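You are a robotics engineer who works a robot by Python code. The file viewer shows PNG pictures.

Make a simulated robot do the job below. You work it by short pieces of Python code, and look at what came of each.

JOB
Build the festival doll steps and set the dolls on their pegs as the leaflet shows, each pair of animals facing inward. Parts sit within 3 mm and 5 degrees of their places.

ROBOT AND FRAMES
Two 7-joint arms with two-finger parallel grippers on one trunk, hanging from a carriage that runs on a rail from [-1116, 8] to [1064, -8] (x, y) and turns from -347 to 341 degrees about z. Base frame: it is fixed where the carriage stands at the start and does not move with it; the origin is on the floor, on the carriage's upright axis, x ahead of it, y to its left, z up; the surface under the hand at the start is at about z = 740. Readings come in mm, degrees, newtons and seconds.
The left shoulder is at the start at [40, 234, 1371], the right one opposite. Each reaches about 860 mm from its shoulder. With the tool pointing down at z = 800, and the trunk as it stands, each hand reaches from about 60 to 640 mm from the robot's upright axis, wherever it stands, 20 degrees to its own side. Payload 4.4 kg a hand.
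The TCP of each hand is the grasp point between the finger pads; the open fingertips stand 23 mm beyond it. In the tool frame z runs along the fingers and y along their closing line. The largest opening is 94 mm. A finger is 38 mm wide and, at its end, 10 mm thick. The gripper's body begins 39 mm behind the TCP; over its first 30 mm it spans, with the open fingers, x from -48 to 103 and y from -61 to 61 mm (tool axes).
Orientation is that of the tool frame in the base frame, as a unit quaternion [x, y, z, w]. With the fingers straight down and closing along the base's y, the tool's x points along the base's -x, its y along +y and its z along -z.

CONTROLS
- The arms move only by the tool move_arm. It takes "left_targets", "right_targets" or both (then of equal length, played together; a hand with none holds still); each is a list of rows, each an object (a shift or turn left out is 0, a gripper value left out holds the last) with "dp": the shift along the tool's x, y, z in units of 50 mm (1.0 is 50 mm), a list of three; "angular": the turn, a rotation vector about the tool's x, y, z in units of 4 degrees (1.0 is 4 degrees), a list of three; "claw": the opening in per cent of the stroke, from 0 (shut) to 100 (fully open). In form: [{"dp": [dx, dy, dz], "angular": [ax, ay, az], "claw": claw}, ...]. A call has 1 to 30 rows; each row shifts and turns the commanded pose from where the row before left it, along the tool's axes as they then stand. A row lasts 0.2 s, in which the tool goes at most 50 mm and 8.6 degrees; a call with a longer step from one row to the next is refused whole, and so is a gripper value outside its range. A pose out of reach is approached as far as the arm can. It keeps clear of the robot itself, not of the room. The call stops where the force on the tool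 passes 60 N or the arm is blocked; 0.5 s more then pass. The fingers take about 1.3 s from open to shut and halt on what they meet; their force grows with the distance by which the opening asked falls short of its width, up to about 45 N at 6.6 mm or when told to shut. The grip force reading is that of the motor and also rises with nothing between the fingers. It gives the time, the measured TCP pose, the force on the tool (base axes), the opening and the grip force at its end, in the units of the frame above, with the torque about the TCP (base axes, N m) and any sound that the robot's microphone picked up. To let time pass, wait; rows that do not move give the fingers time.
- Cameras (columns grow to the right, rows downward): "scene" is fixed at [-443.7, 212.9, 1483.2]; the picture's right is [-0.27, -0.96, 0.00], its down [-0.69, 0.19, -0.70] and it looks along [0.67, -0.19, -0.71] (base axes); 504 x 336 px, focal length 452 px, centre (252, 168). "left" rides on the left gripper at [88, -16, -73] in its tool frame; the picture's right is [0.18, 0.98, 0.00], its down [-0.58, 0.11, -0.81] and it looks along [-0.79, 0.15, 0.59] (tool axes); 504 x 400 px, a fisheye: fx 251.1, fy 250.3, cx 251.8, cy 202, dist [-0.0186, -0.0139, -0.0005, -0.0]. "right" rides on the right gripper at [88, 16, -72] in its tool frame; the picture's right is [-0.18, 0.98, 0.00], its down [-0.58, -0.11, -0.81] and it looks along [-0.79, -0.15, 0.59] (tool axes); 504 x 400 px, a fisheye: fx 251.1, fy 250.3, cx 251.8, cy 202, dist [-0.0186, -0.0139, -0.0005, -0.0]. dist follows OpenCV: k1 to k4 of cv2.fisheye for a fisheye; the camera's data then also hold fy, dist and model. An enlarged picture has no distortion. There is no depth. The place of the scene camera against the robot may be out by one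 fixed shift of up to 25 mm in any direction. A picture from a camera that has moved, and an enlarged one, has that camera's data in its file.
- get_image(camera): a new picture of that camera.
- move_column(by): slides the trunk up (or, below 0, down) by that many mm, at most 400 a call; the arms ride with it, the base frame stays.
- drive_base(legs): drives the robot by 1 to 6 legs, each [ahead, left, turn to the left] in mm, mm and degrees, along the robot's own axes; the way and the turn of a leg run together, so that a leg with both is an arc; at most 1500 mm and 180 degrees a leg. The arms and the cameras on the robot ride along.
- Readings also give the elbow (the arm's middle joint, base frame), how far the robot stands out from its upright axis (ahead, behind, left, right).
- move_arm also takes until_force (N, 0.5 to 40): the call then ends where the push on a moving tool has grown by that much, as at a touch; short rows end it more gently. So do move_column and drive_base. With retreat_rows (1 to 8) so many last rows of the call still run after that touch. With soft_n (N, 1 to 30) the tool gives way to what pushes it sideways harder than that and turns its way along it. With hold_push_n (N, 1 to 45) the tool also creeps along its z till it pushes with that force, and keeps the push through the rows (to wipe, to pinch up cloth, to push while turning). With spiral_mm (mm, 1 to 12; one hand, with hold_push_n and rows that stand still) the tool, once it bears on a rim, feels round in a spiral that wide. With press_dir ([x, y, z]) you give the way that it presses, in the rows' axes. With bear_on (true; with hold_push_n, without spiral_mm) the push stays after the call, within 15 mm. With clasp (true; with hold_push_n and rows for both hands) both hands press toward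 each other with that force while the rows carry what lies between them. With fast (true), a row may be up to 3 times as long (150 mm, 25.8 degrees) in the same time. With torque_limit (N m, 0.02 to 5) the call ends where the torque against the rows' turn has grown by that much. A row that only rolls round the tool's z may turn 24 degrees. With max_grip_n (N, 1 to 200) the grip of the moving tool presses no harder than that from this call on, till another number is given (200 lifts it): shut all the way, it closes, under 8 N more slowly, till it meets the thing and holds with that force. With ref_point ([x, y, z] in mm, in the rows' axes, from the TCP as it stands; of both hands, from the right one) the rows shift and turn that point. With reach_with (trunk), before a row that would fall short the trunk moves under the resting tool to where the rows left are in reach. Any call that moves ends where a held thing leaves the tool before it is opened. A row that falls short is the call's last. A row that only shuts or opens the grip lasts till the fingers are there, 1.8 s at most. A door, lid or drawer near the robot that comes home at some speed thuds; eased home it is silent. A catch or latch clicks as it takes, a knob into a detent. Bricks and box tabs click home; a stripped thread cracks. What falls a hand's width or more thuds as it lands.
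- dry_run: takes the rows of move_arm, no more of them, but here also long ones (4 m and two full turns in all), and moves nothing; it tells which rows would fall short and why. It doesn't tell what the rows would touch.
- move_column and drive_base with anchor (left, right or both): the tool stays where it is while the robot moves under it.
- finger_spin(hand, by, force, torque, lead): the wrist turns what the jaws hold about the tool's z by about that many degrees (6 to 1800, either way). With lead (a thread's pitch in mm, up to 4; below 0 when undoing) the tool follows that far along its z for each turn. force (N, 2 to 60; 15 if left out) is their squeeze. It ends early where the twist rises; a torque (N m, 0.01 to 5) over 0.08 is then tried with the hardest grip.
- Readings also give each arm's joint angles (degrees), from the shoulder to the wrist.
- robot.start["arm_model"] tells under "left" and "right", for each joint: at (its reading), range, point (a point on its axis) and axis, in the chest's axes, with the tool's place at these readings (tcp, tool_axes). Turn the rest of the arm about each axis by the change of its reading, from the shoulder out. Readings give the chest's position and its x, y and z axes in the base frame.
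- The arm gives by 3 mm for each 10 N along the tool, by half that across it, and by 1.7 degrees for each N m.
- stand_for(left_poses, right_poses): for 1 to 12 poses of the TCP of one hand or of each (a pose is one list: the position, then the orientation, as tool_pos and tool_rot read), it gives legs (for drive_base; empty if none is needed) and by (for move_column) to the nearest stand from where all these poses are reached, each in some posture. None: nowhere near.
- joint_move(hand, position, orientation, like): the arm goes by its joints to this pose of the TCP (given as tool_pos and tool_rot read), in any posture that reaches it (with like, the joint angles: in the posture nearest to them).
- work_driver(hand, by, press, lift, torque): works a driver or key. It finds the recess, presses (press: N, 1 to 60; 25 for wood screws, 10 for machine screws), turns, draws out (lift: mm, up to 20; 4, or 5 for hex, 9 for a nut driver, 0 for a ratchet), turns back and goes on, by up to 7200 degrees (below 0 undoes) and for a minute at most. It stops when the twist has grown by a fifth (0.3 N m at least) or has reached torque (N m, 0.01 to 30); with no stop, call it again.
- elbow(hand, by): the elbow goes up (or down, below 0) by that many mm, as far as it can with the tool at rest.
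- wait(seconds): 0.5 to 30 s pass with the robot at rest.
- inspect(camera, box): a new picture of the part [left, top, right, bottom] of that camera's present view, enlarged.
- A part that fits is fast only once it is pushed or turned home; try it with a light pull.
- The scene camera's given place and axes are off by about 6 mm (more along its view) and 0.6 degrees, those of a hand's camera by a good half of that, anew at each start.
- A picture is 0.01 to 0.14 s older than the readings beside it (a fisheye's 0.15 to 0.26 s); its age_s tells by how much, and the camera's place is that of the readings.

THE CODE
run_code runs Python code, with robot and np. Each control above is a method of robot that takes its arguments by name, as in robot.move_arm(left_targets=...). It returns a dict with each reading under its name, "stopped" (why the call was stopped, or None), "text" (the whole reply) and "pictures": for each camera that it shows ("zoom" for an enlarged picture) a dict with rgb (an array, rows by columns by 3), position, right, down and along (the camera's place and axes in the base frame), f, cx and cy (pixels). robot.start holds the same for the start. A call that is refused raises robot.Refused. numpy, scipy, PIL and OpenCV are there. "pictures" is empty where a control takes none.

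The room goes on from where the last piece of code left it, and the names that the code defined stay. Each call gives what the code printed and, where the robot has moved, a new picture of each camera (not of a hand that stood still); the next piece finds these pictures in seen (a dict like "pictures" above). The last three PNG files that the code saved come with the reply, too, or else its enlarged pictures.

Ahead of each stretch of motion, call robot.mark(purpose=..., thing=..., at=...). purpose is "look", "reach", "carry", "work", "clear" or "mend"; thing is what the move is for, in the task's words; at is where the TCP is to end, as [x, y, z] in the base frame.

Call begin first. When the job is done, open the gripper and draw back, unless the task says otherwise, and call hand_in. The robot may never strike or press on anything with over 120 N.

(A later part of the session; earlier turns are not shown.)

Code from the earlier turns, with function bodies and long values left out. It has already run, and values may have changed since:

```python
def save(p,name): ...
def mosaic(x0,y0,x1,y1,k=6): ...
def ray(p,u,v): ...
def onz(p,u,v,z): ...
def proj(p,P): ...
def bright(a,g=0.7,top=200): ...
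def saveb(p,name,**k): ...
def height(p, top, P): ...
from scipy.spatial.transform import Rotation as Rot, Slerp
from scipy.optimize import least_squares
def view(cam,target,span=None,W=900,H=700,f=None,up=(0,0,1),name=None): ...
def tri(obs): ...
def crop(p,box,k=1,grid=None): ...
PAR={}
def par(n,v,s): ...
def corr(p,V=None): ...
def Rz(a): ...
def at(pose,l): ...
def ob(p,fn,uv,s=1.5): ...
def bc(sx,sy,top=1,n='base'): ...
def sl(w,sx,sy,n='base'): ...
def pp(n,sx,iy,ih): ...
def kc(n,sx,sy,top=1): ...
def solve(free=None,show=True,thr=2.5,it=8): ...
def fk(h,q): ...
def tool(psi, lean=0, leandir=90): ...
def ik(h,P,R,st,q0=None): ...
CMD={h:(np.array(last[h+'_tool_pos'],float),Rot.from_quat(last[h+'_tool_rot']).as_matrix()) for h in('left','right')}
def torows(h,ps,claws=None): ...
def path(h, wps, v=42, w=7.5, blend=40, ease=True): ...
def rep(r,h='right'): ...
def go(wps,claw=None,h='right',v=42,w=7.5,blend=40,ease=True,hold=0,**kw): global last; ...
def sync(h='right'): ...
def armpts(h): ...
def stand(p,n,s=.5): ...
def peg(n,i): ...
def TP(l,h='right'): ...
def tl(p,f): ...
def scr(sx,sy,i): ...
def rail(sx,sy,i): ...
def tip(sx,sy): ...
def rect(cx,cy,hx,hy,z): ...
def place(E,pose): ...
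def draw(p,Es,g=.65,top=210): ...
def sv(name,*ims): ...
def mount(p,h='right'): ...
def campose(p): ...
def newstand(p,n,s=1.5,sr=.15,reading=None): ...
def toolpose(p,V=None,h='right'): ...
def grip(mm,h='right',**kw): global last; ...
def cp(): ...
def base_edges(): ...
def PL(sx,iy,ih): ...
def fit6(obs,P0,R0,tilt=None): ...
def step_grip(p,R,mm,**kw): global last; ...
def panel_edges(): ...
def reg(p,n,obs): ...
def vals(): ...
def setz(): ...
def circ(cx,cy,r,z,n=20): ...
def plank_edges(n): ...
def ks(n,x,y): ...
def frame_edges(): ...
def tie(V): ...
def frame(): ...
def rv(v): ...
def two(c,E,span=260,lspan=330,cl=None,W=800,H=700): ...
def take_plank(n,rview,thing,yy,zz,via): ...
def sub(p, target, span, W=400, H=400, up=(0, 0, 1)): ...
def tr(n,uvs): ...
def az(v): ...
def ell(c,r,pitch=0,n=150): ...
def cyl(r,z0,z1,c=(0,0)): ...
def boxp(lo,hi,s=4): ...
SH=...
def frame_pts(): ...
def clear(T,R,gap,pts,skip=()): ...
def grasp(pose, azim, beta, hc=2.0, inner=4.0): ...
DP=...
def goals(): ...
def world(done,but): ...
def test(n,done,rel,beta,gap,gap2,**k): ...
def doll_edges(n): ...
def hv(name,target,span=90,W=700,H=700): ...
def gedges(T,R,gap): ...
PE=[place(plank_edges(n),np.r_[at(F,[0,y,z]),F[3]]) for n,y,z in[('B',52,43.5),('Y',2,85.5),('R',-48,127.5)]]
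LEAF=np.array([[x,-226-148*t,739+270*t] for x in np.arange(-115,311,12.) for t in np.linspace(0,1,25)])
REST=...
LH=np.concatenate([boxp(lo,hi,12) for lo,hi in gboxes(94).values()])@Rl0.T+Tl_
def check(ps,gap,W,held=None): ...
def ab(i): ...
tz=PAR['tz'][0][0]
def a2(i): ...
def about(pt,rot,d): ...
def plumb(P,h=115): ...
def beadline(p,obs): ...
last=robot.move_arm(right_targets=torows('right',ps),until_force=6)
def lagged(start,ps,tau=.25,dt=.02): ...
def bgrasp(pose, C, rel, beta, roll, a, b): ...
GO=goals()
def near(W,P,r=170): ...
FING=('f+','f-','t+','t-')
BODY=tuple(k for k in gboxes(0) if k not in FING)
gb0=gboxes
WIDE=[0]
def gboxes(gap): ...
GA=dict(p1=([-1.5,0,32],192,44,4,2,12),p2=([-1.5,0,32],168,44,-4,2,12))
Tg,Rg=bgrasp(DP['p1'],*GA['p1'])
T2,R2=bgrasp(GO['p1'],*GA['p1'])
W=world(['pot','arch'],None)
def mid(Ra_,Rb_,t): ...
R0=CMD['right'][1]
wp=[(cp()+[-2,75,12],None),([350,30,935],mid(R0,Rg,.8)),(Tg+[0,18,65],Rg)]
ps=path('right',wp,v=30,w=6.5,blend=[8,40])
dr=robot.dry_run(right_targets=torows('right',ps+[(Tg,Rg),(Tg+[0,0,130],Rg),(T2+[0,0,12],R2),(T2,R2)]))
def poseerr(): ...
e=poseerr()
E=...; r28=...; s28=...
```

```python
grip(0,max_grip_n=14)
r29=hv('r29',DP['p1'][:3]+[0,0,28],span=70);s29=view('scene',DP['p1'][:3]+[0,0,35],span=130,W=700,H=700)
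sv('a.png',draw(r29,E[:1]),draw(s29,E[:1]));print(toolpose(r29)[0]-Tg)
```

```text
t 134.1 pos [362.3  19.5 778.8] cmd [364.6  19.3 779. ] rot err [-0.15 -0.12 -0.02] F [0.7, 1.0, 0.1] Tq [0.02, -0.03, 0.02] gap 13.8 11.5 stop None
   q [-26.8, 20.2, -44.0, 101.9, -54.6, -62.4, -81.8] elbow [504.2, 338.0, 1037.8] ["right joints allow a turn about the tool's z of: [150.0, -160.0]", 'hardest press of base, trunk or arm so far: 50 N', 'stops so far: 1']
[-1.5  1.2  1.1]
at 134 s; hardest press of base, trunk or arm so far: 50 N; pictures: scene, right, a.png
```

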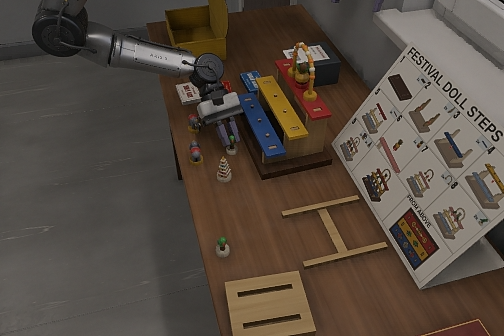

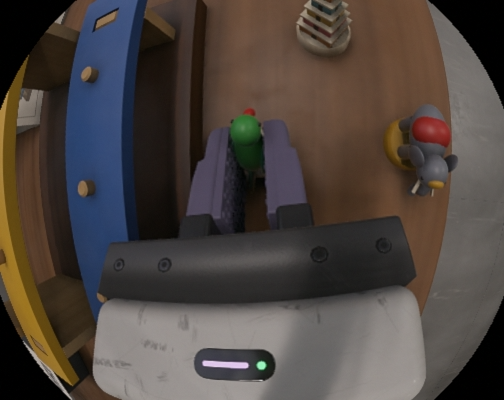

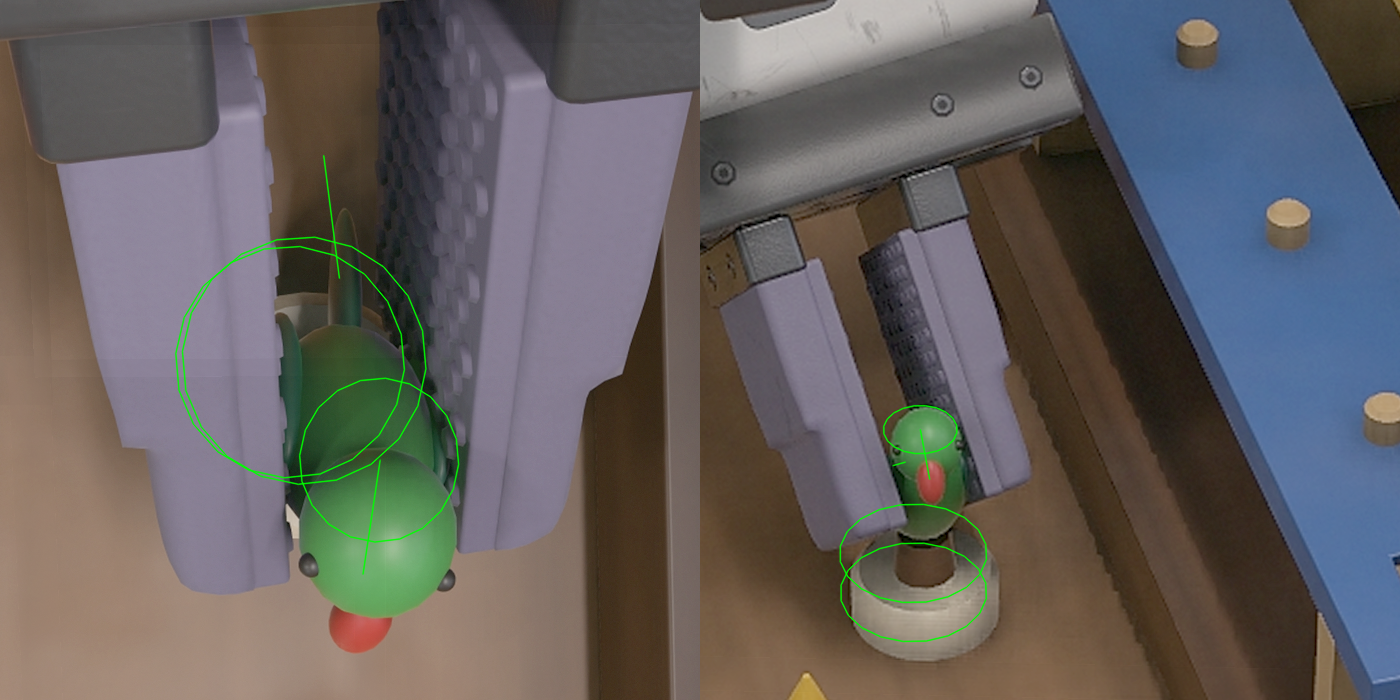

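```python
PF=dict(head=[9,0,48.6],beak=[16.9,0,45.6],tail=[-23.1,0,12.2],bot=[0,0,0])
def regr(p,obs,extra=[]):
    # register a right-camera stand on known points (and on gripper points seen by the scene camera)
    k=p['stand'];V=vals();m,sg=PAR[k][1],PAR[k][2]
    def f(x):
        V[k]=x;q=corr(p,V);T,R=toolpose(p,V)
        return np.concatenate([(proj(q,P)[0]-uv)/2.5 for P,uv in obs]+[(proj(corr(s),T+R@np.array(l(V)))[0]-uv)/1.5 for s,l,uv in extra]+[(x-m)/sg])
    so=least_squares(f,m+.01);PAR[k][0]=so.x;print('regr',np.array2string(so.x,precision=2),so.fun[:-6].round(1))
regr(r28,[(at(DP['p1'],PF['head']),(367,453)),(at(DP['p1'],PF['beak']),(358,533)),(at(DP['p1'],PF['tail']),(321,186))],[(s28,scr(1,1,2),(23,174)),(s28,scr(1,-1,2),(242,105)),(s28,scr(1,-1,1),(331,78))])
r29['stand']='n_r28';print(r29['position']-r28['position'])
Pn,Rn=fit6([(r29,PF['head'],(378,535)),(r29,PF['beak'],(359,625)),(r29,PF['tail'],(345,207)),(s29,PF['head'],(225,440)),(s29,PF['beak'],(231,482)),(s29,PF['bot'],(225,611))],DP['p1'][:3],Rz(DP['p1'][3]))
T,R=toolpose(r28);INH=(R.T@(Pn-T),R.T@Rn);print(T-cp(),'body centre in tool',INH[0]+INH[1]@[0,0,33])
def tool_for(pose,INH,tiltkeep=None):
    R=Rz(pose[3])@INH[1].T;return pose[:3]-R@INH[0],R
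T2,R2=tool_for(GO['p1'],INH);W=world(['pot','arch'],'p1');allp=np.concatenate(list(W.values()))
for w in(0,1):
    WIDE[0]=w;print([(clear(T2+[0,0,dz],R2,21,allp,FING),clear(T2+[0,0,dz],R2,21,allp,BODY)) for dz in(0,8,15,25)])
WIDE[0]=0
s30=view('scene',at(frame(),[0,0,110]),span=260,W=900,H=800);sv('a.png',draw(s30,[np.concatenate(PE)]))
```

```text
regr [-0.2  -1.15 -0.91 -0.14 -0.06  0.09] [ 1.6  0.2  0.3  0.1  0.4 -0.8  1.5 -0.6  0.7 -0.   0.  -0.4]
[ 0.1 -0.1  0.2]
offset from target [-5.36 -1.08  1.61 -0.44  0.03 -4.19] res [ 0.4 -0.4 -1.6 -0.2 -0.6  1.1  2.1  1.   0.6 -0.4  0.5 -7.8]
[-0.7  0.2  0. ] body centre in tool [ 7.7 -0.6 15. ]
[(('rail', 7.8), ('f-', 4.5)), (('rail', 15.7), ('f-', 4.9)), (('rail', 18.0), ('f-', 6.2)), (('rail', 19.7), ('f-', 8.4))]
[(('rail', 7.8), ('f-', 4.5)), (('rail', 14.6), ('f-', 4.9)), (('rail', 16.4), ('f-', 6.2)), (('rail', 18.0), ('f-', 8.4))]
at 134 s; hardest press of base, trunk or arm so far: 50 N; pictures: a.png
```

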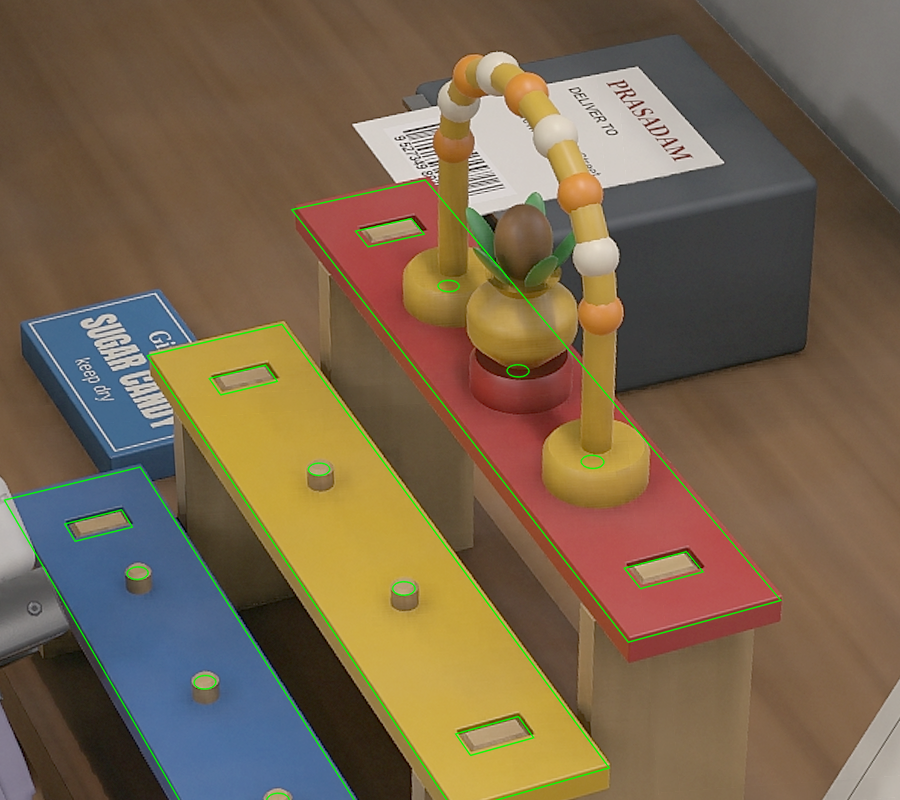

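```python
robot.mark(purpose='carry',thing='parrot',at=T2.tolist())
g=cp();go([(g+[0,4,T2[2]+28-g[2]],None),(T2+[0,38,24],R2)],v=26,w=5,blend=30)
e=poseerr();print(e)
if last['right_finger_gap']>12 and not last['stopped']:
    go([(T2+[0,0,14]-e*.5,R2)],v=5,ease=False,until_force=3.5)
    c=GO['p1'][:3]
    r31=hv('r31',c+[-18,15,15],span=150,W=900,H=750);s31=view('scene',c+[0,5,40],span=130,W=750,H=900)
    E=[place(doll_edges('p1'),GO['p1']+[0,0,14,0]),np.concatenate(PE)];sv('a.png',draw(r31,E[1:]),draw(s31,E));print(toolpose(r31)[0]-T2)
```

```text
t 136.8 pos [410.  -63.8 906.9] cmd [412.7 -63.1 906.3] rot err [ 0.17 -0.18 -0.11] F [0.0, -0.1, 0.0] Tq [0.02, 0.01, 0.0] gap 13.8 12.0 stop None
   q [-26.1, 14.4, -52.6, 121.1, -53.4, -75.7, -105.8] elbow [529.4, 306.9, 1031.2] ["right joints allow a turn about the tool's z of: [120.0, -120.0]", 'hardest press of base, trunk or arm so far: 50 N', 'stops so far: 1']
[-1.6  0.   0.2]
t 138.8 pos [ 414.2 -101.8  896.6] cmd [ 413.5 -101.1  896.2] rot err [ 0.17 -0.18 -0.11] F [-0.1, 0.1, 0.2] Tq [-0.02, 0.01, -0.03] gap 13.8 11.3 stop None
   q [-22.7, 9.2, -53.3, 115.3, -53.7, -75.8, -106.2] elbow [534.6, 268.1, 1019.3] ["right joints allow a turn about the tool's z of: [100.0, -160.0]", 'hardest press of base, trunk or arm so far: 50 N', 'stops so far: 1']
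[ 2.2  0.  14.8]
at 139 s; hardest press of base, trunk or arm so far: 50 N; pictures: scene, right, a.png
```

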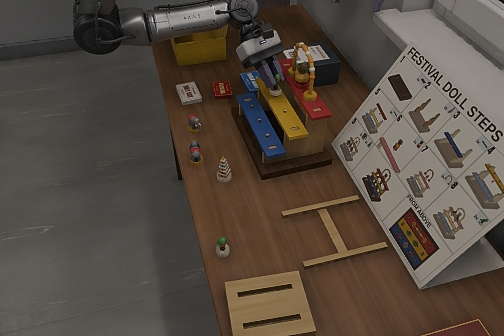

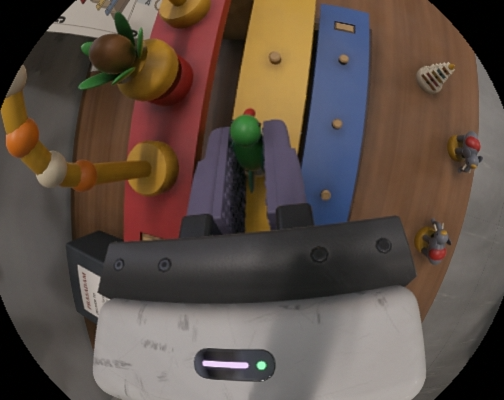

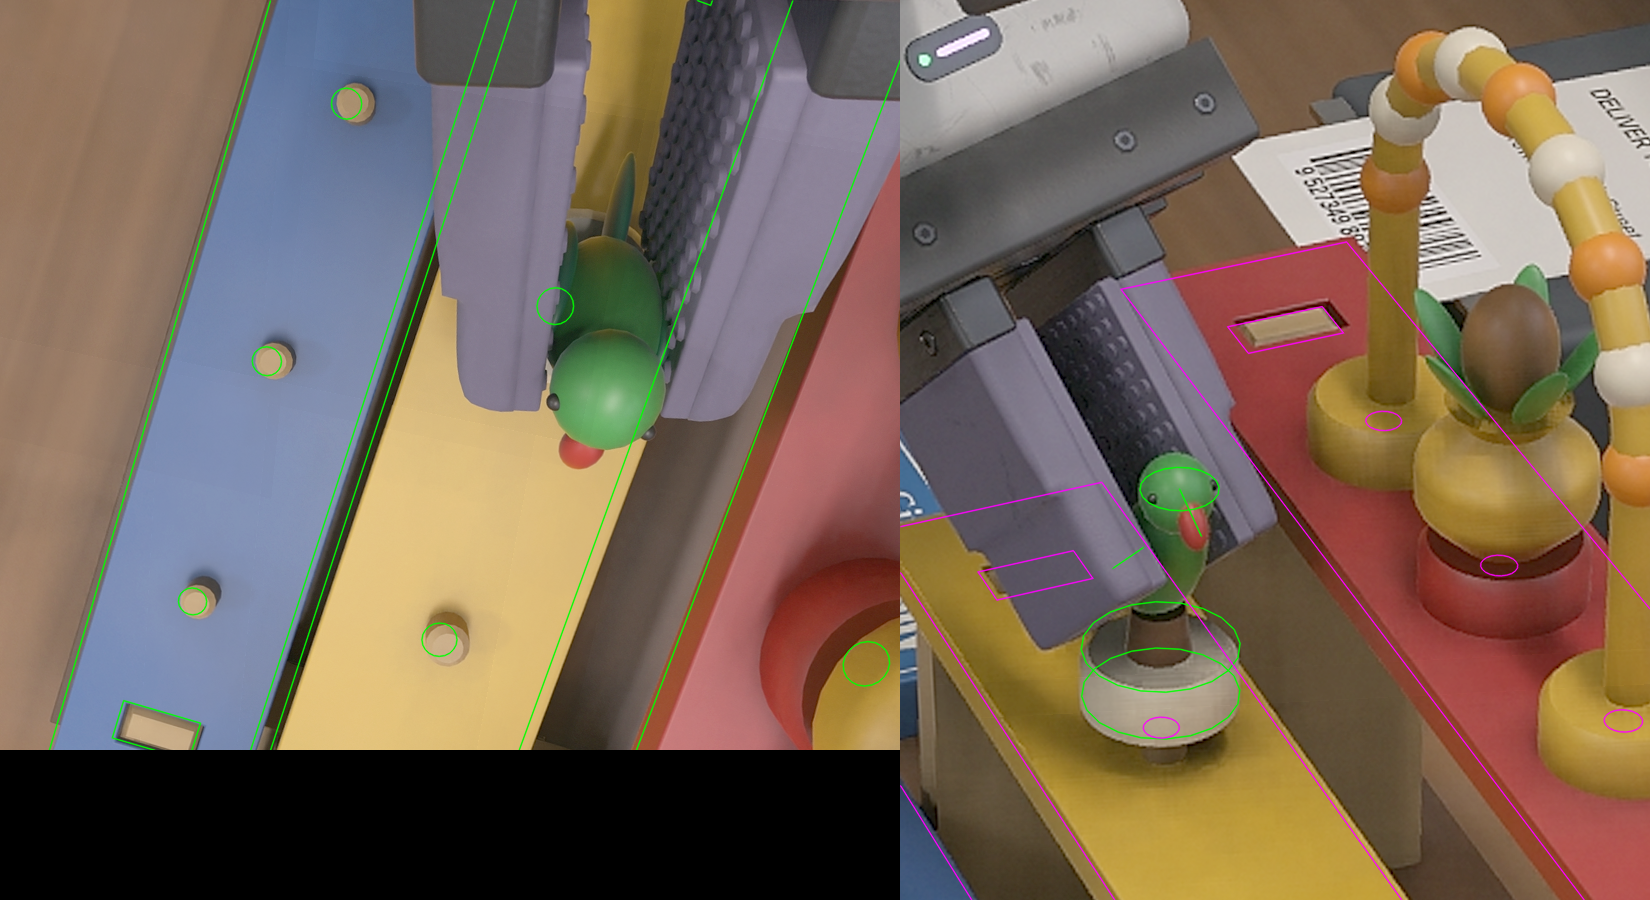

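```python
F=frame();par('YY',np.r_[at(F,[0,2,85.5]),F[3]],[.7,.7,.3,.2]);par('BB',np.r_[at(F,[0,52,43.5]),F[3]],[.7,.7,.3,.2])
for fn,uv in[(peg('YY',1),(320,468)),(peg('YY',-1),(404,588)),(peg('BB',1),(138,570)),(peg('BB',0),(205,680))]: ob(s30,fn,uv,1)
for fn,uv in[(peg('BB',1),(351,103)),(peg('BB',0),(271,361)),(peg('BB',-1),(196,602)),(peg('YY',-1),(446,646))]: ob(r31,fn,uv,1.5)
ob(s31,lambda V:at(V['YY'],[32,0,0]),(265,751),2);s31['stand']='n_r31'
for f,uv in[(scr(1,1,2),(25,233)),(scr(1,-1,2),(225,140)),(scr(1,-1,1),(306,103))]: ob(s31,tl(s31,f),uv,1.5)
solve(free=['YY','BB','n_r31'],thr=7);YY=PAR['YY'][0]
Pn,Rn=fit6([(r31,PF['head'],(607,391)),(r31,PF['beak'],(582,448)),(r31,PF['tail'],(631,152)),(s31,PF['head'],(277,491)),(s31,PF['beak'],(293,526)),(s31,PF['bot'],(261,700))],at(YY,[32,0,0]),Rz(YY[3]+180))
T,R=toolpose(r31);print('by in-hand pose',T+R@INH[0]-at(YY,[32,0,0]),Rot.from_matrix(R@INH[1]@Rz(YY[3]+180).T).as_rotvec(degrees=True))
l31=view('left',c+[0,0,50],span=110,W=600,H=600);l31['stand']='n_l25';sv('a.png',draw(l31,[doll_edges('p1')@Rn.T+Pn,place(doll_edges('arch'),PAR['RR'][0])]))
```

```text
n_r31 [-0.69 -0.51 -2.17  0.18 -0.17 -0.17] +- [0.32 0.16 0.26 0.1  0.14 0.12]
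YY [ 365.79 -108.23  844.37    1.57] +- [0.3  0.18 0.22 0.17]
BB [364.83 -58.16 802.22   1.58] +- [0.31 0.2  0.23 0.15]
rms 0.92 []
offset from target [ 1.83 -0.06 11.83 -1.09  0.5   1.32] res [ 1.2 -1.4  0.7  1.4 -0.3  2.1 -2.9  0.5 -0.4  3.  -0.7 -4.2]
by in-hand pose [ 2.3  1.  12.7] [ 0.3 -0.2 -0.1]
at 139 s; hardest press of base, trunk or arm so far: 50 N; pictures: a.png
```

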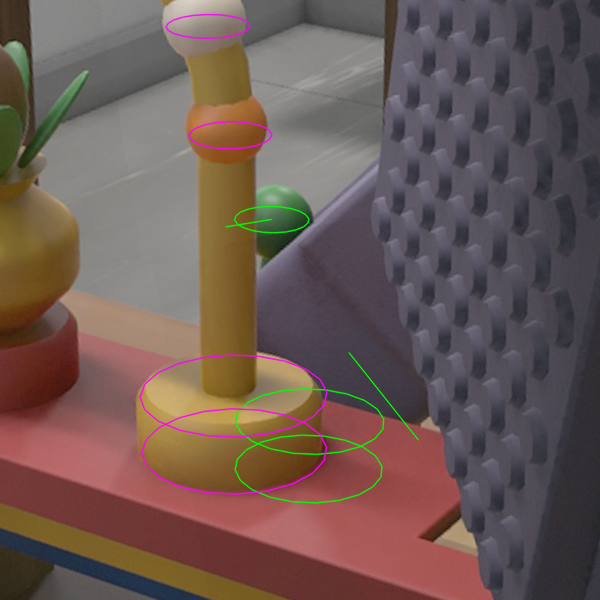

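```python
def seat(d,depth,rot=None,pt=None,uf=4):
    global last
    if rot is None: p1,R1=cp()+d,CMD['right'][1]
    else: p1,R1=about(pt,rot,np.array(d))
    n=int(np.ceil(depth/2.5));ps=[(p1,R1)]+[(p1+[0,0,-depth*i/n],R1) for i in range(1,n+1)];z0=last['right_tool_pos'][2]
    last=robot.move_arm(right_targets=torows('right',ps),until_force=uf);CMD['right']=ps[-1]
    if last['stopped']: CMD['right']=(np.r_[cp()[:2],last['right_tool_pos'][2]-.5],R1)
    rep(last);print('sank',z0-last['right_tool_pos'][2])
seat([-1.9,-.1,-.5],14)
s32=view('scene',c+[0,5,30],span=110,W=650,H=700);r32=hv('r32',c+[-18,15,15],span=150,W=800,H=700)
E=[place(doll_edges('p1'),np.r_[at(YY,[32,0,0]),YY[3]+180]),np.concatenate(PE)];sv('a.png',draw(r32,E),draw(s32,E))
```

```text
t 140.7 pos [ 410.8 -102.7  887.1] cmd [ 411.6 -101.2  886.6] rot err [ 0.11 -0.18  0.04] F [0.7, -0.8, 0.4] Tq [0.01, -0.04, 0.03] gap 13.8 11.7 stop stopped in row 7 (right hand): the force on the tool changed by as much as was asked; the commanded pose now lies on the row's line, as far along as the tool got
   q [-22.2, 9.4, -52.9, 113.8, -53.4, -74.7, -105.1] elbow [533.6, 265.6, 1018.8] ["right joints allow a turn about the tool's z of: [100.0, -160.0]", 'hardest press of base, trunk or arm so far: 50 N', 'stops so far: 1', "stopped in row 7 (right hand): the force on the tool changed by as much as was asked; the commanded pose now lies on the row's line, as far along as the tool got"]
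sank 9.5
at 141 s; hardest press of base, trunk or arm so far: 50 N; pictures: scene, right, a.png
```

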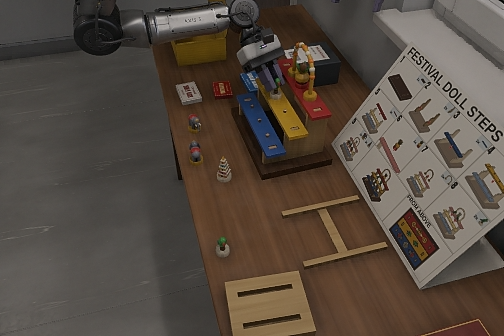

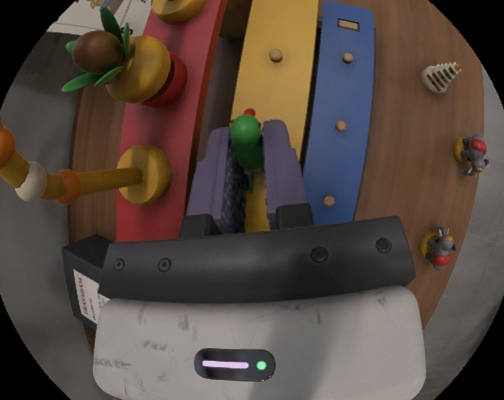

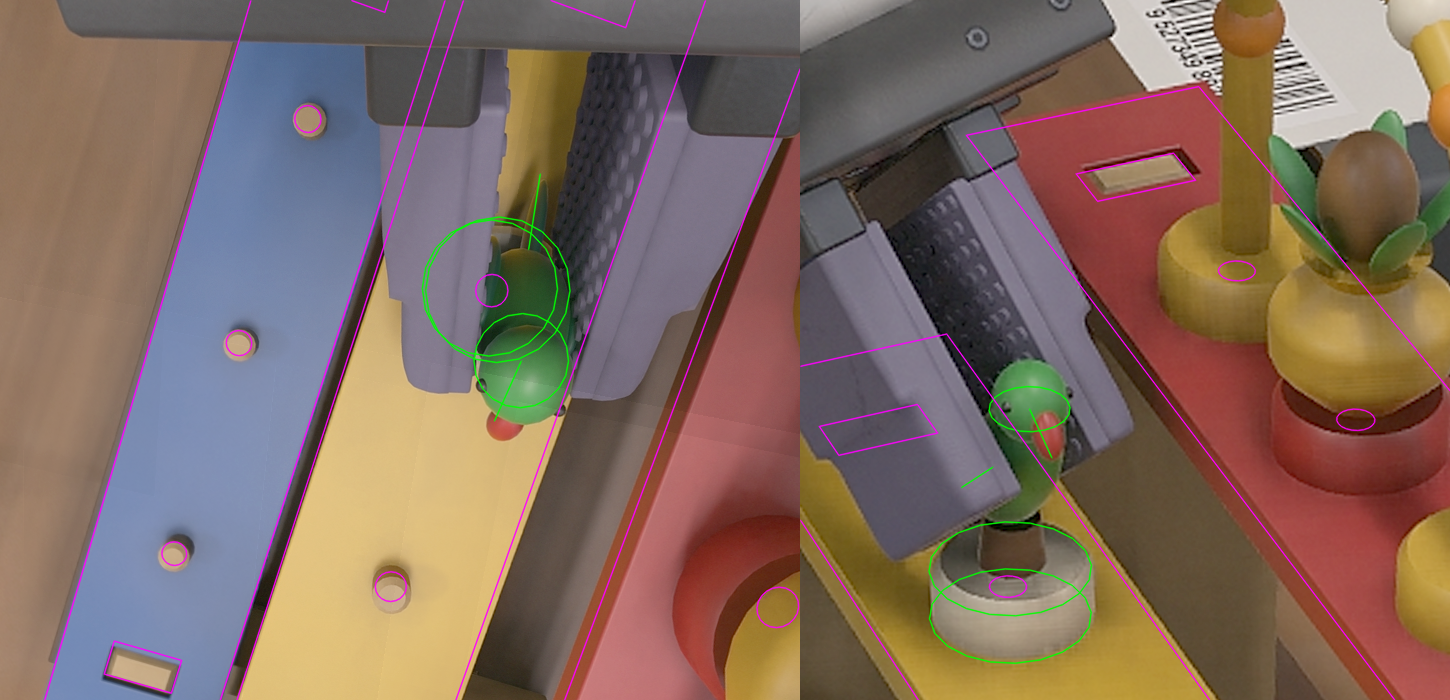

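```python
PF=dict(head=[9,0,50.1],beak=[16.9,0,47.1],tail=[-23.1,0,13.5],bot=[0,0,0])
GO=goals()
for n,P_,x in(('p1','YY',32),('p2','YY',-32),('el1','BB',58),('el2','BB',-58),('tower','BB',0)): GO[n][:3]=at(PAR[P_][0],[x,0,0])
GO['arch'][:2]+=[.4,-.8];GO['pot'][:2]+=[.4,-.8]
W=world(['pot','arch','p1'],'p2');allp=np.concatenate(list(W.values()))
for rel,be,a in((165,44,2),(165,40,2),(165,40,4),(168,42,2),(168,40,4)):
    ga=([0,0,34],rel,be,-4,a,15);T2,R2=bgrasp(GO['p2'],*ga)
    print(ga,[clear(T2+[0,0,dz],R2,22,allp,FING) for dz in(0,8,15)],clear(T2,R2,22,allp,BODY),'corner h',[round((T2+R2@[-19,s,23]-GO['p2'][:3])[2],1) for s in(7,-7)])
```

```text
([0, 0, 34], 165, 44, -4, 2, 15) [('rail', 12.4), ('rail', 13.8), ('rail', 16.1)] ('f+', 2.2) corner h [np.float64(14.0), np.float64(13.1)]
([0, 0, 34], 165, 40, -4, 2, 15) [('rail', 9.7), ('rail', 11.0), ('rail', 12.6)] ('f+', 2.3) corner h [np.float64(14.7), np.float64(13.8)]
([0, 0, 34], 165, 40, -4, 4, 15) [('rail', 10.9), ('rail', 11.7), ('rail', 13.9)] ('f+', 2.8) corner h [np.float64(13.4), np.float64(12.4)]
([0, 0, 34], 168, 42, -4, 2, 15) [('rail', 8.8), ('rail', 9.9), ('rail', 11.8)] ('f+', 3.0) corner h [np.float64(14.4), np.float64(13.4)]
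([0, 0, 34], 168, 40, -4, 4, 15) [('rail', 8.5), ('rail', 9.3), ('rail', 11.3)] ('f+', 3.2) corner h [np.float64(13.4), np.float64(12.5)]
at 141 s; hardest press of base, trunk or arm so far: 50 N; pictures: none, as the robot has not moved
```

```python
GA['p2']=([0,0,34],167,43,-4,3,14.5);Tg,Rg=bgrasp(DP['p2'],*GA['p2'])
W=world(['pot','arch','p1'],None);W.update(leaf=LEAF,left=LH,rest=REST)
R0=CMD['right'][1];out=cp()-42*R0[:,2]+[0,2,4]
wp=[(out+[-10,70,25],None),([230,80,925],Rg),(Tg+[12,0,60],Rg)]
check(path('right',[(out,None)],v=12),22,W);ps=path('right',[(out,None)]+wp,v=36,w=6,blend=[0,30,40]);check(ps,36,W)
dr=robot.dry_run(right_targets=torows('right',ps+[(Tg,Rg)]));print(dr['text'])
if 'every row' in dr['text']:
    robot.mark(purpose='clear',thing='parrot',at=out.tolist())
    grip(22);go([(out,None)],v=12)
    robot.mark(purpose='reach',thing='second parrot',at=Tg.tolist())
    go(wp+[(Tg+[0,0,1],Rg)],claw=36,v=36,w=6,blend=[30,40,20])
    r33=hv('r33',DP['p2'][:3]+[0,0,28],span=80);s33=view('scene',DP['p2'][:3]+[0,0,35],span=130,W=700,H=700)
    E=[place(doll_edges('p2'),DP['p2']),gedges(Tg,Rg,36)[:24]];sv('a.png',draw(r33,E[:1]),draw(s33,E));print(toolpose(r33)[0]-Tg)
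```

```text
6 p1/f-:-0 p1/f-:2 p1/f-:9 frame/f-:18 frame/f-:21 frame/f-:23
16 frame/f-:2 frame/f-:11 p1/f-:37 p1/f-:57 p1/f-:71 p1/f-:84 p1/rail:97 tower/f+:107 tower/f-:96 tower/f-:94 tower/f-:99 tower/box:94 tower/box:91 p2/f-:64 p2/f-:42 p2/f-:33
every row is in reach
t 141.4 pos [ 410.8 -102.7  887.1] cmd [ 411.6 -101.2  886.6] rot err [ 0.08 -0.3  -0.06] F [-0.2, 0.2, 0.3] Tq [0.0, -0.03, -0.01] gap 22.1 0.1 stop None
   q [-22.2, 9.4, -52.9, 113.8, -53.3, -74.7, -105.1] elbow [533.6, 265.6, 1018.8] ["right joints allow a turn about the tool's z of: [100.0, -160.0]", 'hardest press of base, trunk or arm so far: 50 N', 'stops so far: 1']
t 142.9 pos [439.6 -89.2 920.1] cmd [439.1 -88.2 920.4] rot err [ 0.07 -0.19 -0.07] F [0.8, 1.0, 0.4] Tq [0.01, -0.02, -0.01] gap 22.1 0.1 stop None
   q [-26.1, 9.6, -55.9, 119.9, -57.2, -78.3, -107.3] elbow [550.2, 276.4, 1029.8] ["right joints allow a turn about the tool's z of: [110.0, -100.0]", 'hardest press of base, trunk or arm so far: 50 N', 'stops so far: 1']
t 146.7 pos [ 78.3 104.1 779.6] cmd [ 78.7 103.6 782.6] rot err [-0.01 -0.38  0.21] F [-0.3, -1.0, 0.4] Tq [0.04, 0.01, 0.01] gap 36.1 0.1 stop None
   q [-8.2, 25.7, -19.9, 87.7, -24.7, -62.1, -97.8] elbow [378.2, 304.4, 1025.2] ["right joints allow a turn about the tool's z of: [140.0, -150.0]", 'hardest press of base, trunk or arm so far: 50 N', 'stops so far: 1']
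[ 0.2  1.4 -1.7]
at 147 s; hardest press of base, trunk or arm so far: 50 N; pictures: scene, right, a.png
```

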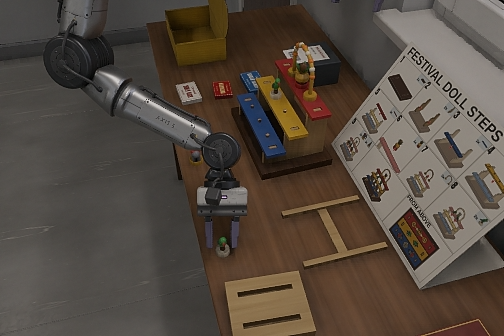

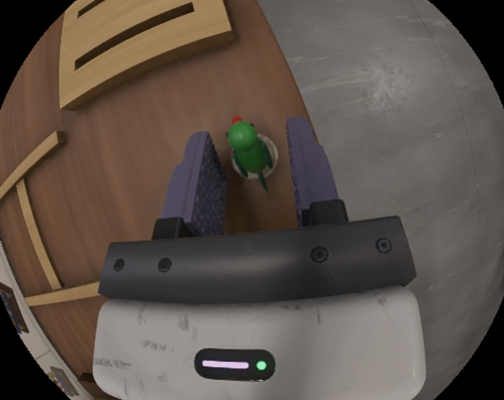

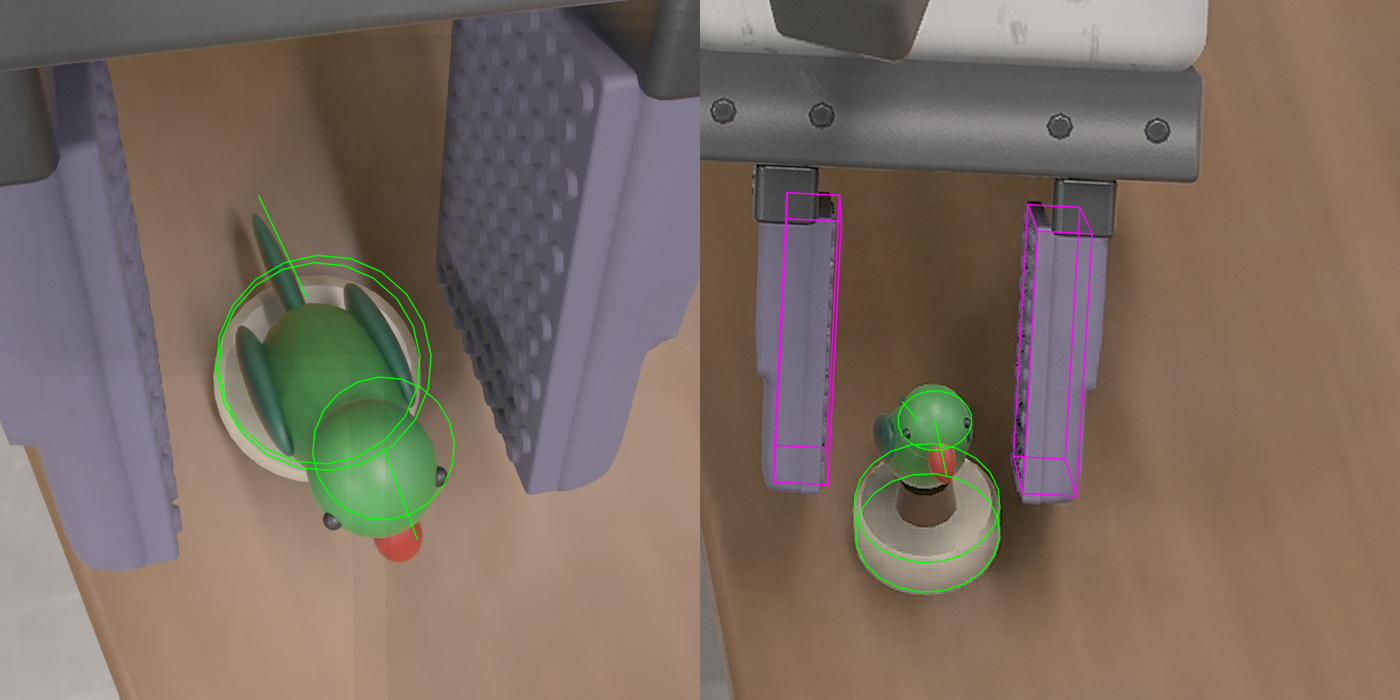

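```python
regr(r33,[(at(DP['p2'],[9,0,49]),(373,468)),(at(DP['p2'],[16.9,0,46]),(398,538)),(at(DP['p2'],[-23.1,0,12.5]),(255,213))],[(s33,scr(1,1,1),(23,111)),(s33,scr(1,1,2),(122,115)),(s33,scr(1,-1,2),(360,126)),(s33,scr(1,-1,1),(457,130))])
T,R=toolpose(r33);d=Tg-T;print(d)
if np.abs(d).max()<4:
    step_grip(cp()+d,None,0,max_grip_n=14)
    r34=hv('r34',DP['p2'][:3]+[0,0,28],span=70);s34=view('scene',DP['p2'][:3]+[0,0,35],span=130,W=700,H=700)
    sv('a.png',draw(r34,[]),draw(s34,E[:1]))
```

```text
regr [ 0.51 -2.09 -2.02 -0.27 -0.22  0.26] [ 2.4 -1.   3.1  0.5 -1.  -3.4  2.5 -0.4  1.5 -0.3  0.8 -1.1  0.7 -1.1]
[-1.4 -0.2  3.4]
t 148.7 pos [ 78.  103.2 784.1] cmd [ 77.3 103.4 786.1] rot err [-0.11 -0.37  0.25] F [-0.5, 0.2, -0.3] Tq [-0.01, 0.0, -0.01] gap 14.0 12.0 stop None
   q [-8.3, 25.9, -19.9, 88.8, -24.3, -62.9, -98.3] elbow [378.4, 303.1, 1030.0] ["right joints allow a turn about the tool's z of: [140.0, -150.0]", 'hardest press of base, trunk or arm so far: 50 N', 'stops so far: 1']
at 149 s; hardest press of base, trunk or arm so far: 50 N; pictures: scene, right, a.png
```

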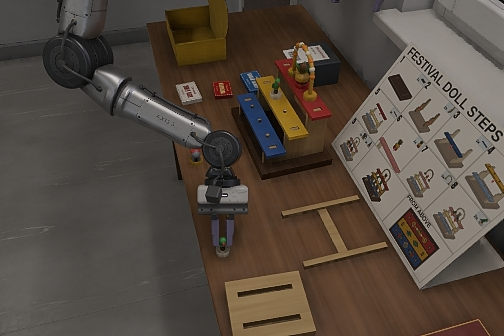

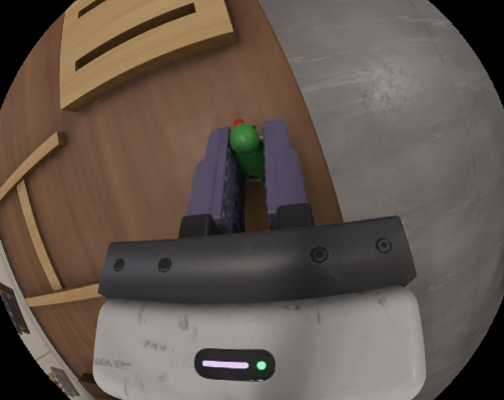

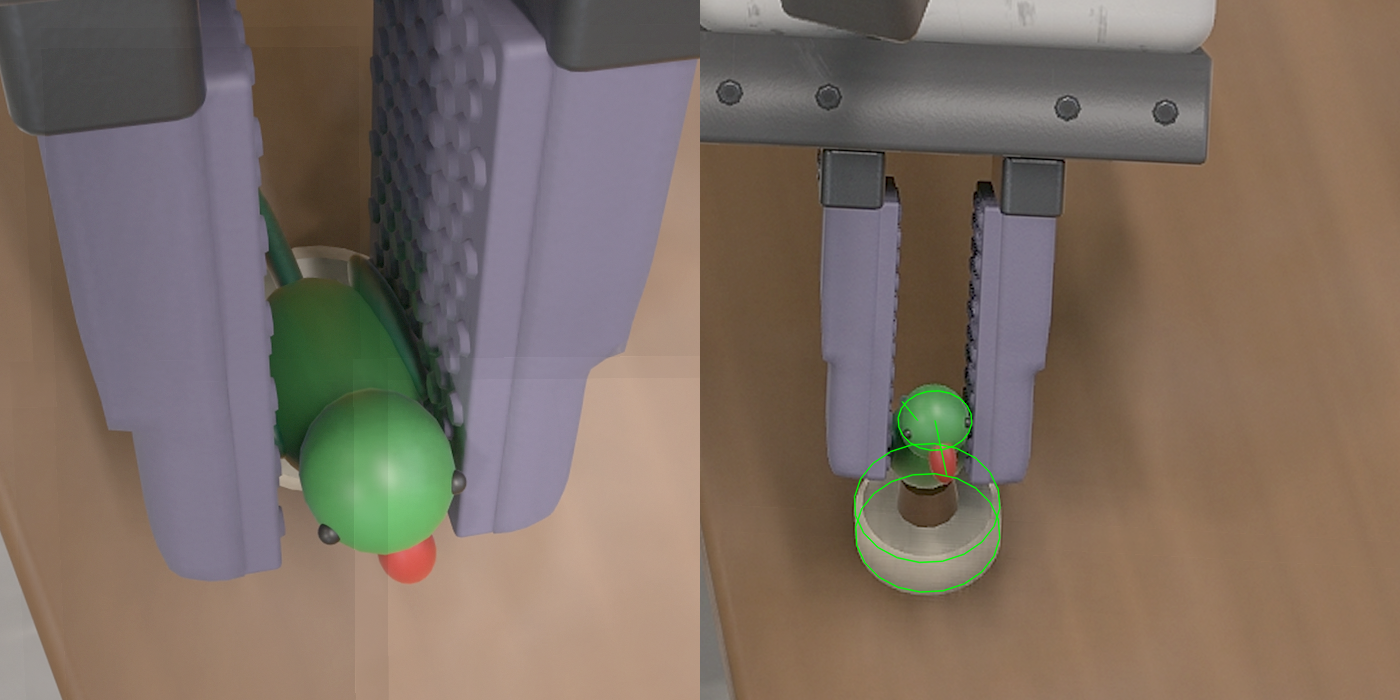

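```python
q=corr(r33);hd,bk,tl3,bs=onz(q,373,468,tz+49.5),onz(q,398,538,tz+46.5),onz(q,255,213,tz+13),onz(q,320,378,tz+10);print(hd,bk,tl3,bs,az(hd-tl3),az(bk-tl3),az(hd-bs))
regr(r34,[(hd,(378,472)),(bk,(408,555)),(bs,(320,368))],[(s34,scr(1,1,1),(30,92)),(s34,scr(1,1,2),(128,97)),(s34,scr(1,-1,2),(367,107)),(s34,scr(1,-1,1),(464,112))])
q=corr(r34);print(proj(q,[hd,bk,bs]));sh=onz(q,378,472,hd[2])-hd
T,R=toolpose(r34);INH=(R.T@(bs+sh-[0,0,10]-T),R.T@Rz(DP['p2'][3]));print(INH[0],T-cp())
T2,R2=tool_for(GO['p2'],INH);W=world(['pot','arch','p1'],'p2');W.update(leaf=LEAF,left=LH,rest=REST);HELD=SH['parrot']@INH[1].T+INH[0]
g=cp();R0=CMD['right'][1]
wp=[(g+[0,0,70],None),([150,70,925],Rz(-85)@R0),([290,5,925],R2),(T2+[0,40,24],R2)]
ps=path('right',wp,v=32,w=7.5,blend=[25,40,25]);check(ps,14,W,HELD)
dr=robot.dry_run(right_targets=torows('right',ps[::-2][::-1]+[(T2+[0,0,14],R2),(T2,R2)]));print(dr['text'])
check([(T2+np.array([0,40,10])*t+[0,0,14],R2) for t in np.linspace(1,0,5)]+[(T2,R2)],14,W,HELD)
qj=np.array(last['right_joint angles'])
for T,R in ps[::-4][::-1]:
    qj,e,el=ik('right',T,R,(616,214.6,0),qj);print(qj.round(),round(e,1),el.round())
```

```text
[ 57.9 107.3 788.8] [ 50.5 107.3 785.8] [ 88.8 107.2 752.3] [ 66.5 106.8 749.3] 179.7 179.9 176.4
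regr [-0.19 -1.28 -1.17 -0.01  0.04 -0.01] [-0.5  0.4 -1.3 -1.2  0.8  1.2 -0.2 -0.3 -0.1 -0.5 -0.7  0.6 -0.6  0.4]
[[376.7 473. ]
 [404.7 552. ]
 [322.1 371.1]]
[-20.9  -2.7  41.1] [ 2.1  0.2 -2.5]
31 rest/f-:63(60) rest/f-:75(61) rest/f-:99(76) rest/f-:110(88) rest/f-:118(96) rest/f-:125(105) tower/box:128(115) tower/box:130(124) tower/rail:133(134) tower/rail:134(144) arch/wrist:135(144) frame/wrist:138(139) tower/f+:136(133) tower/f+:132(127) tower/f+:127(121) tower/f+:122(113) tower/f+:117(105) tower/f+:112(97) tower/f+:108(90) tower/f+:105(84) tower/f+:103(80) tower/f-:100(78) tower/f-:96(78) tower/f-:93(78) tower/f-:93(80) tower/f-:94(83) frame/f+:90(82) frame/f+:75(68) frame/f+:53(42) frame/f+:42(28) frame/f+:40(24)
every row is in reach
6 frame/f+:40(24) frame/f+:37(22) frame/f+:29(19) frame/f+:19(17) frame/f+:9(14) frame/f+:6(0)
[ -11.   27.  -16.  101.  -22.  -71. -105.] 0.0 [ 386.  321. 1032.]
[ -6.  15. -10. 103. -31. -94. -97.] 0.0 [ 406.  251. 1006.]
[  -1.    3.   -2.  100.  -41. -111.  -87.] 0.0 [418. 169. 996.]
[   9.  -20.   22.   98.  -65. -112.  -83.] 0.0 [ 447.   30. 1021.]
[  14.  -20.   35.   88.  -59. -112.  -59.] 80.1 [ 420.   14. 1029.]
[  42.  -20.   81.   72.  -76. -112.  -43.] 127.3 [ 305.  -50. 1102.]
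[ 80. -20. 144. 106. -94. -75. -43.] 43.8 [ 226. -119. 1286.]
[ 76. -20. 144.  95. -92. -80. -33.] 105.5 [ 232. -115. 1257.]
at 149 s; hardest press of base, trunk or arm so far: 50 N; pictures: scene
```

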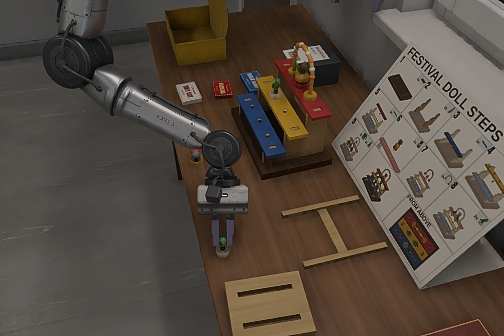

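```python
ST=(616,214.6,0)
def swivels(T,R):
    out=[];q=np.array([25,25,-60,100,30,-90,60.]);C=np.array([616,-4,1371]);Rc=Rz(214.6);Pl=Rc.T@(T-C);Rl=Rc.T@R
    for j3 in(-30,-45,-60,-75,-90,-105,-120):
        def f(x):
            p,r,_=fk('right',np.insert(x,2,j3));return np.r_[p-Pl,Rot.from_matrix(r@Rl.T).as_rotvec()*300]
        so=least_squares(f,np.delete(q,2));q=np.insert(so.x,2,j3);print('   ',((q+180)%360-180).round(),round(so.cost,1),(C+Rc@fk('right',q)[2][3]).round())
swivels(T2,R2)
def chain(ps,k=3):
    qj=np.array(last['right_joint angles'])
    for T,R in ps[::-k][::-1]:
        qj,e,el=ik('right',T,R,ST,qj);print(qj.round(),round(e,1),el.round())
wp=[(g+[0,0,60],None),([130,90,890],tool(120,12,-20)),([240,20,915],tool(35,12,160)),(T2+[0,45,24],R2)]
ps=path('right',wp,v=32,w=7.5,blend=[25,40,40]);check(ps,14,W,HELD);chain(ps)
```

```text
[  4.  18. -30. 100.  61. -99.  81.] 0.0 [ 353.  219. 1012.]
    [ 12.  27. -45. 100.  71. -86.  87.] 0.0 [ 289.  240. 1040.]
    [ 21.  34. -60. 100.  79. -75.  90.] 0.0 [ 236.  243. 1072.]
    [ 32.  37. -75. 100.  86. -65.  91.] 0.0 [ 193.  234. 1105.]
    [ 42.  38. -90. 100.  93. -55.  91.] 0.0 [ 158.  217. 1139.]
    [  53.   37. -105.  100.  101.  -45.   90.] 0.0 [ 131.  191. 1174.]
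    [  64.   34. -120.  100.  112.  -35.   85.] 0.0 [ 110.  156. 1211.]
31 rest/f-:63(60) rest/f-:75(61) rest/f-:99(77) rest/f-:106(85) rest/f-:114(95) rest/f-:121(104) rest/f-:129(114) tower/box:133(124) tower/rail:135(134) tower/f+:134(131) tower/f+:128(125) tower/f+:121(118) tower/f+:116(112) tower/f+:111(106) tower/f+:107(100) tower/f+:102(94) tower/f+:97(89) tower/f+:92(85) tower/f+:90(81) tower/f+:90(79) tower/f-:90(77) tower/f-:89(76) tower/f-:89(72) frame/f+:82(69) frame/f+:73(65) frame/f+:64(56) frame/f+:56(47) frame/f+:49(38) frame/f+:44(30) frame/f+:41(27) frame/f+:40(25)
[ -8.  26. -19.  91. -24. -64. -99.] 0.0 [ 379.  308. 1028.]
[ -11.   25.  -14.  103.  -17.  -75. -103.] 0.0 [ 390.  316. 1029.]
[-10.  23.  -8. 108.  -6. -86. -94.] 0.0 [ 397.  303. 1022.]
[-10.  20.  -3. 112.   5. -93. -82.] 0.0 [ 405.  292. 1018.]
[ -10.   18.   -3.  114.    9. -101.  -61.] 0.0 [ 407.  281. 1014.]
[  -9.   16.   -4.  115.   12. -108.  -38.] 0.0 [ 412.  268. 1009.]
[  -9.   14.   -4.  117.   17. -112.  -14.] 0.0 [ 420.  259. 1006.]
[ -10.   13.   -5.  119.   23. -112.   11.] 0.0 [ 430.  257. 1005.]
[  -6.   19.  -15.  116.   39. -112.   43.] 0.0 [ 390.  269. 1013.]
[  -4.   17.  -18.  111.   51. -112.   65.] 0.0 [ 390.  248. 1007.]
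[  -4.   13.  -17.  109.   55. -111.   77.] 0.0 [ 407.  230. 1002.]
at 149 s; hardest press of base, trunk or arm so far: 50 N; pictures: none, as the robot has not moved
```

```python
wp=[(g+[0,0,60],None),([130,90,890],tool(120,12,-20)),([240,25,915],tool(35,14,150)),(T2+[0,50,26],R2)]
ps=path('right',wp,v=34,w=7.8,blend=[25,40,40]);print(len(ps))
dr=robot.dry_run(right_targets=torows('right',ps));print(dr['text'])
if 'every row' in dr['text']:
    robot.mark(purpose='carry',thing='second parrot',at=T2.tolist())
    go(wp,v=34,w=7.8,blend=[25,40,40]);e=poseerr();print(e)
    if last['right_finger_gap']>12 and not last['stopped'] and np.abs(e).max()<5:
        go([(T2+[0,0,13]-e*.6,R2)],v=5,ease=False,until_force=3.5)
    c=GO['p2'][:3]
    r35=hv('r35',c+[18,15,15],span=150,W=1000,H=900);s35=view('scene',c+[0,5,40],span=160,W=750,H=900);s35['stand']='n_r35'
    PE=[place(plank_edges(n),PAR[n][0]) for n in('BB','YY')]+[PE[2]]
    E=[place(doll_edges('p2'),GO['p2']+[0,0,13,0]),np.concatenate(PE)];sv('a.png',draw(r35,E[1:]),draw(s35,E));print(toolpose(r35)[0]-T2)
```

```text
30
every row is in reach
t 156.8 pos [320.9 -58.4 914.1] cmd [320.9 -56.2 914.6] rot err [-0.19 -0.47  0.04] F [-0.1, -0.6, 0.1] Tq [0.02, 0.01, 0.0] gap 14.0 12.5 stop None
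   q [6.3, 33.4, -40.0, 109.7, 73.4, -88.6, 87.9] elbow [292.3, 286.5, 1051.1] ["right joints allow a turn about the tool's z of: [90.0, -260.0]", 'hardest press of base, trunk or arm so far: 50 N', 'stops so far: 1']
[-0.8 -1.9  0.4]
t 159.5 pos [ 320.7 -107.6  901.1] cmd [ 321.3 -105.1  901.4] rot err [-0.21 -0.31  0.15] F [-0.7, 0.8, 0.1] Tq [0.05, 0.02, 0.01] gap 14.0 12.3 stop None
   q [10.9, 26.8, -42.9, 102.5, 70.9, -88.8, 87.9] elbow [291.3, 240.4, 1034.6] ["right joints allow a turn about the tool's z of: [100.0, -260.0]", 'hardest press of base, trunk or arm so far: 50 N', 'stops so far: 1']
[-0.7 -0.8 12.5]
at 160 s; hardest press of base, trunk or arm so far: 50 N; pictures: scene, right, a.png
```

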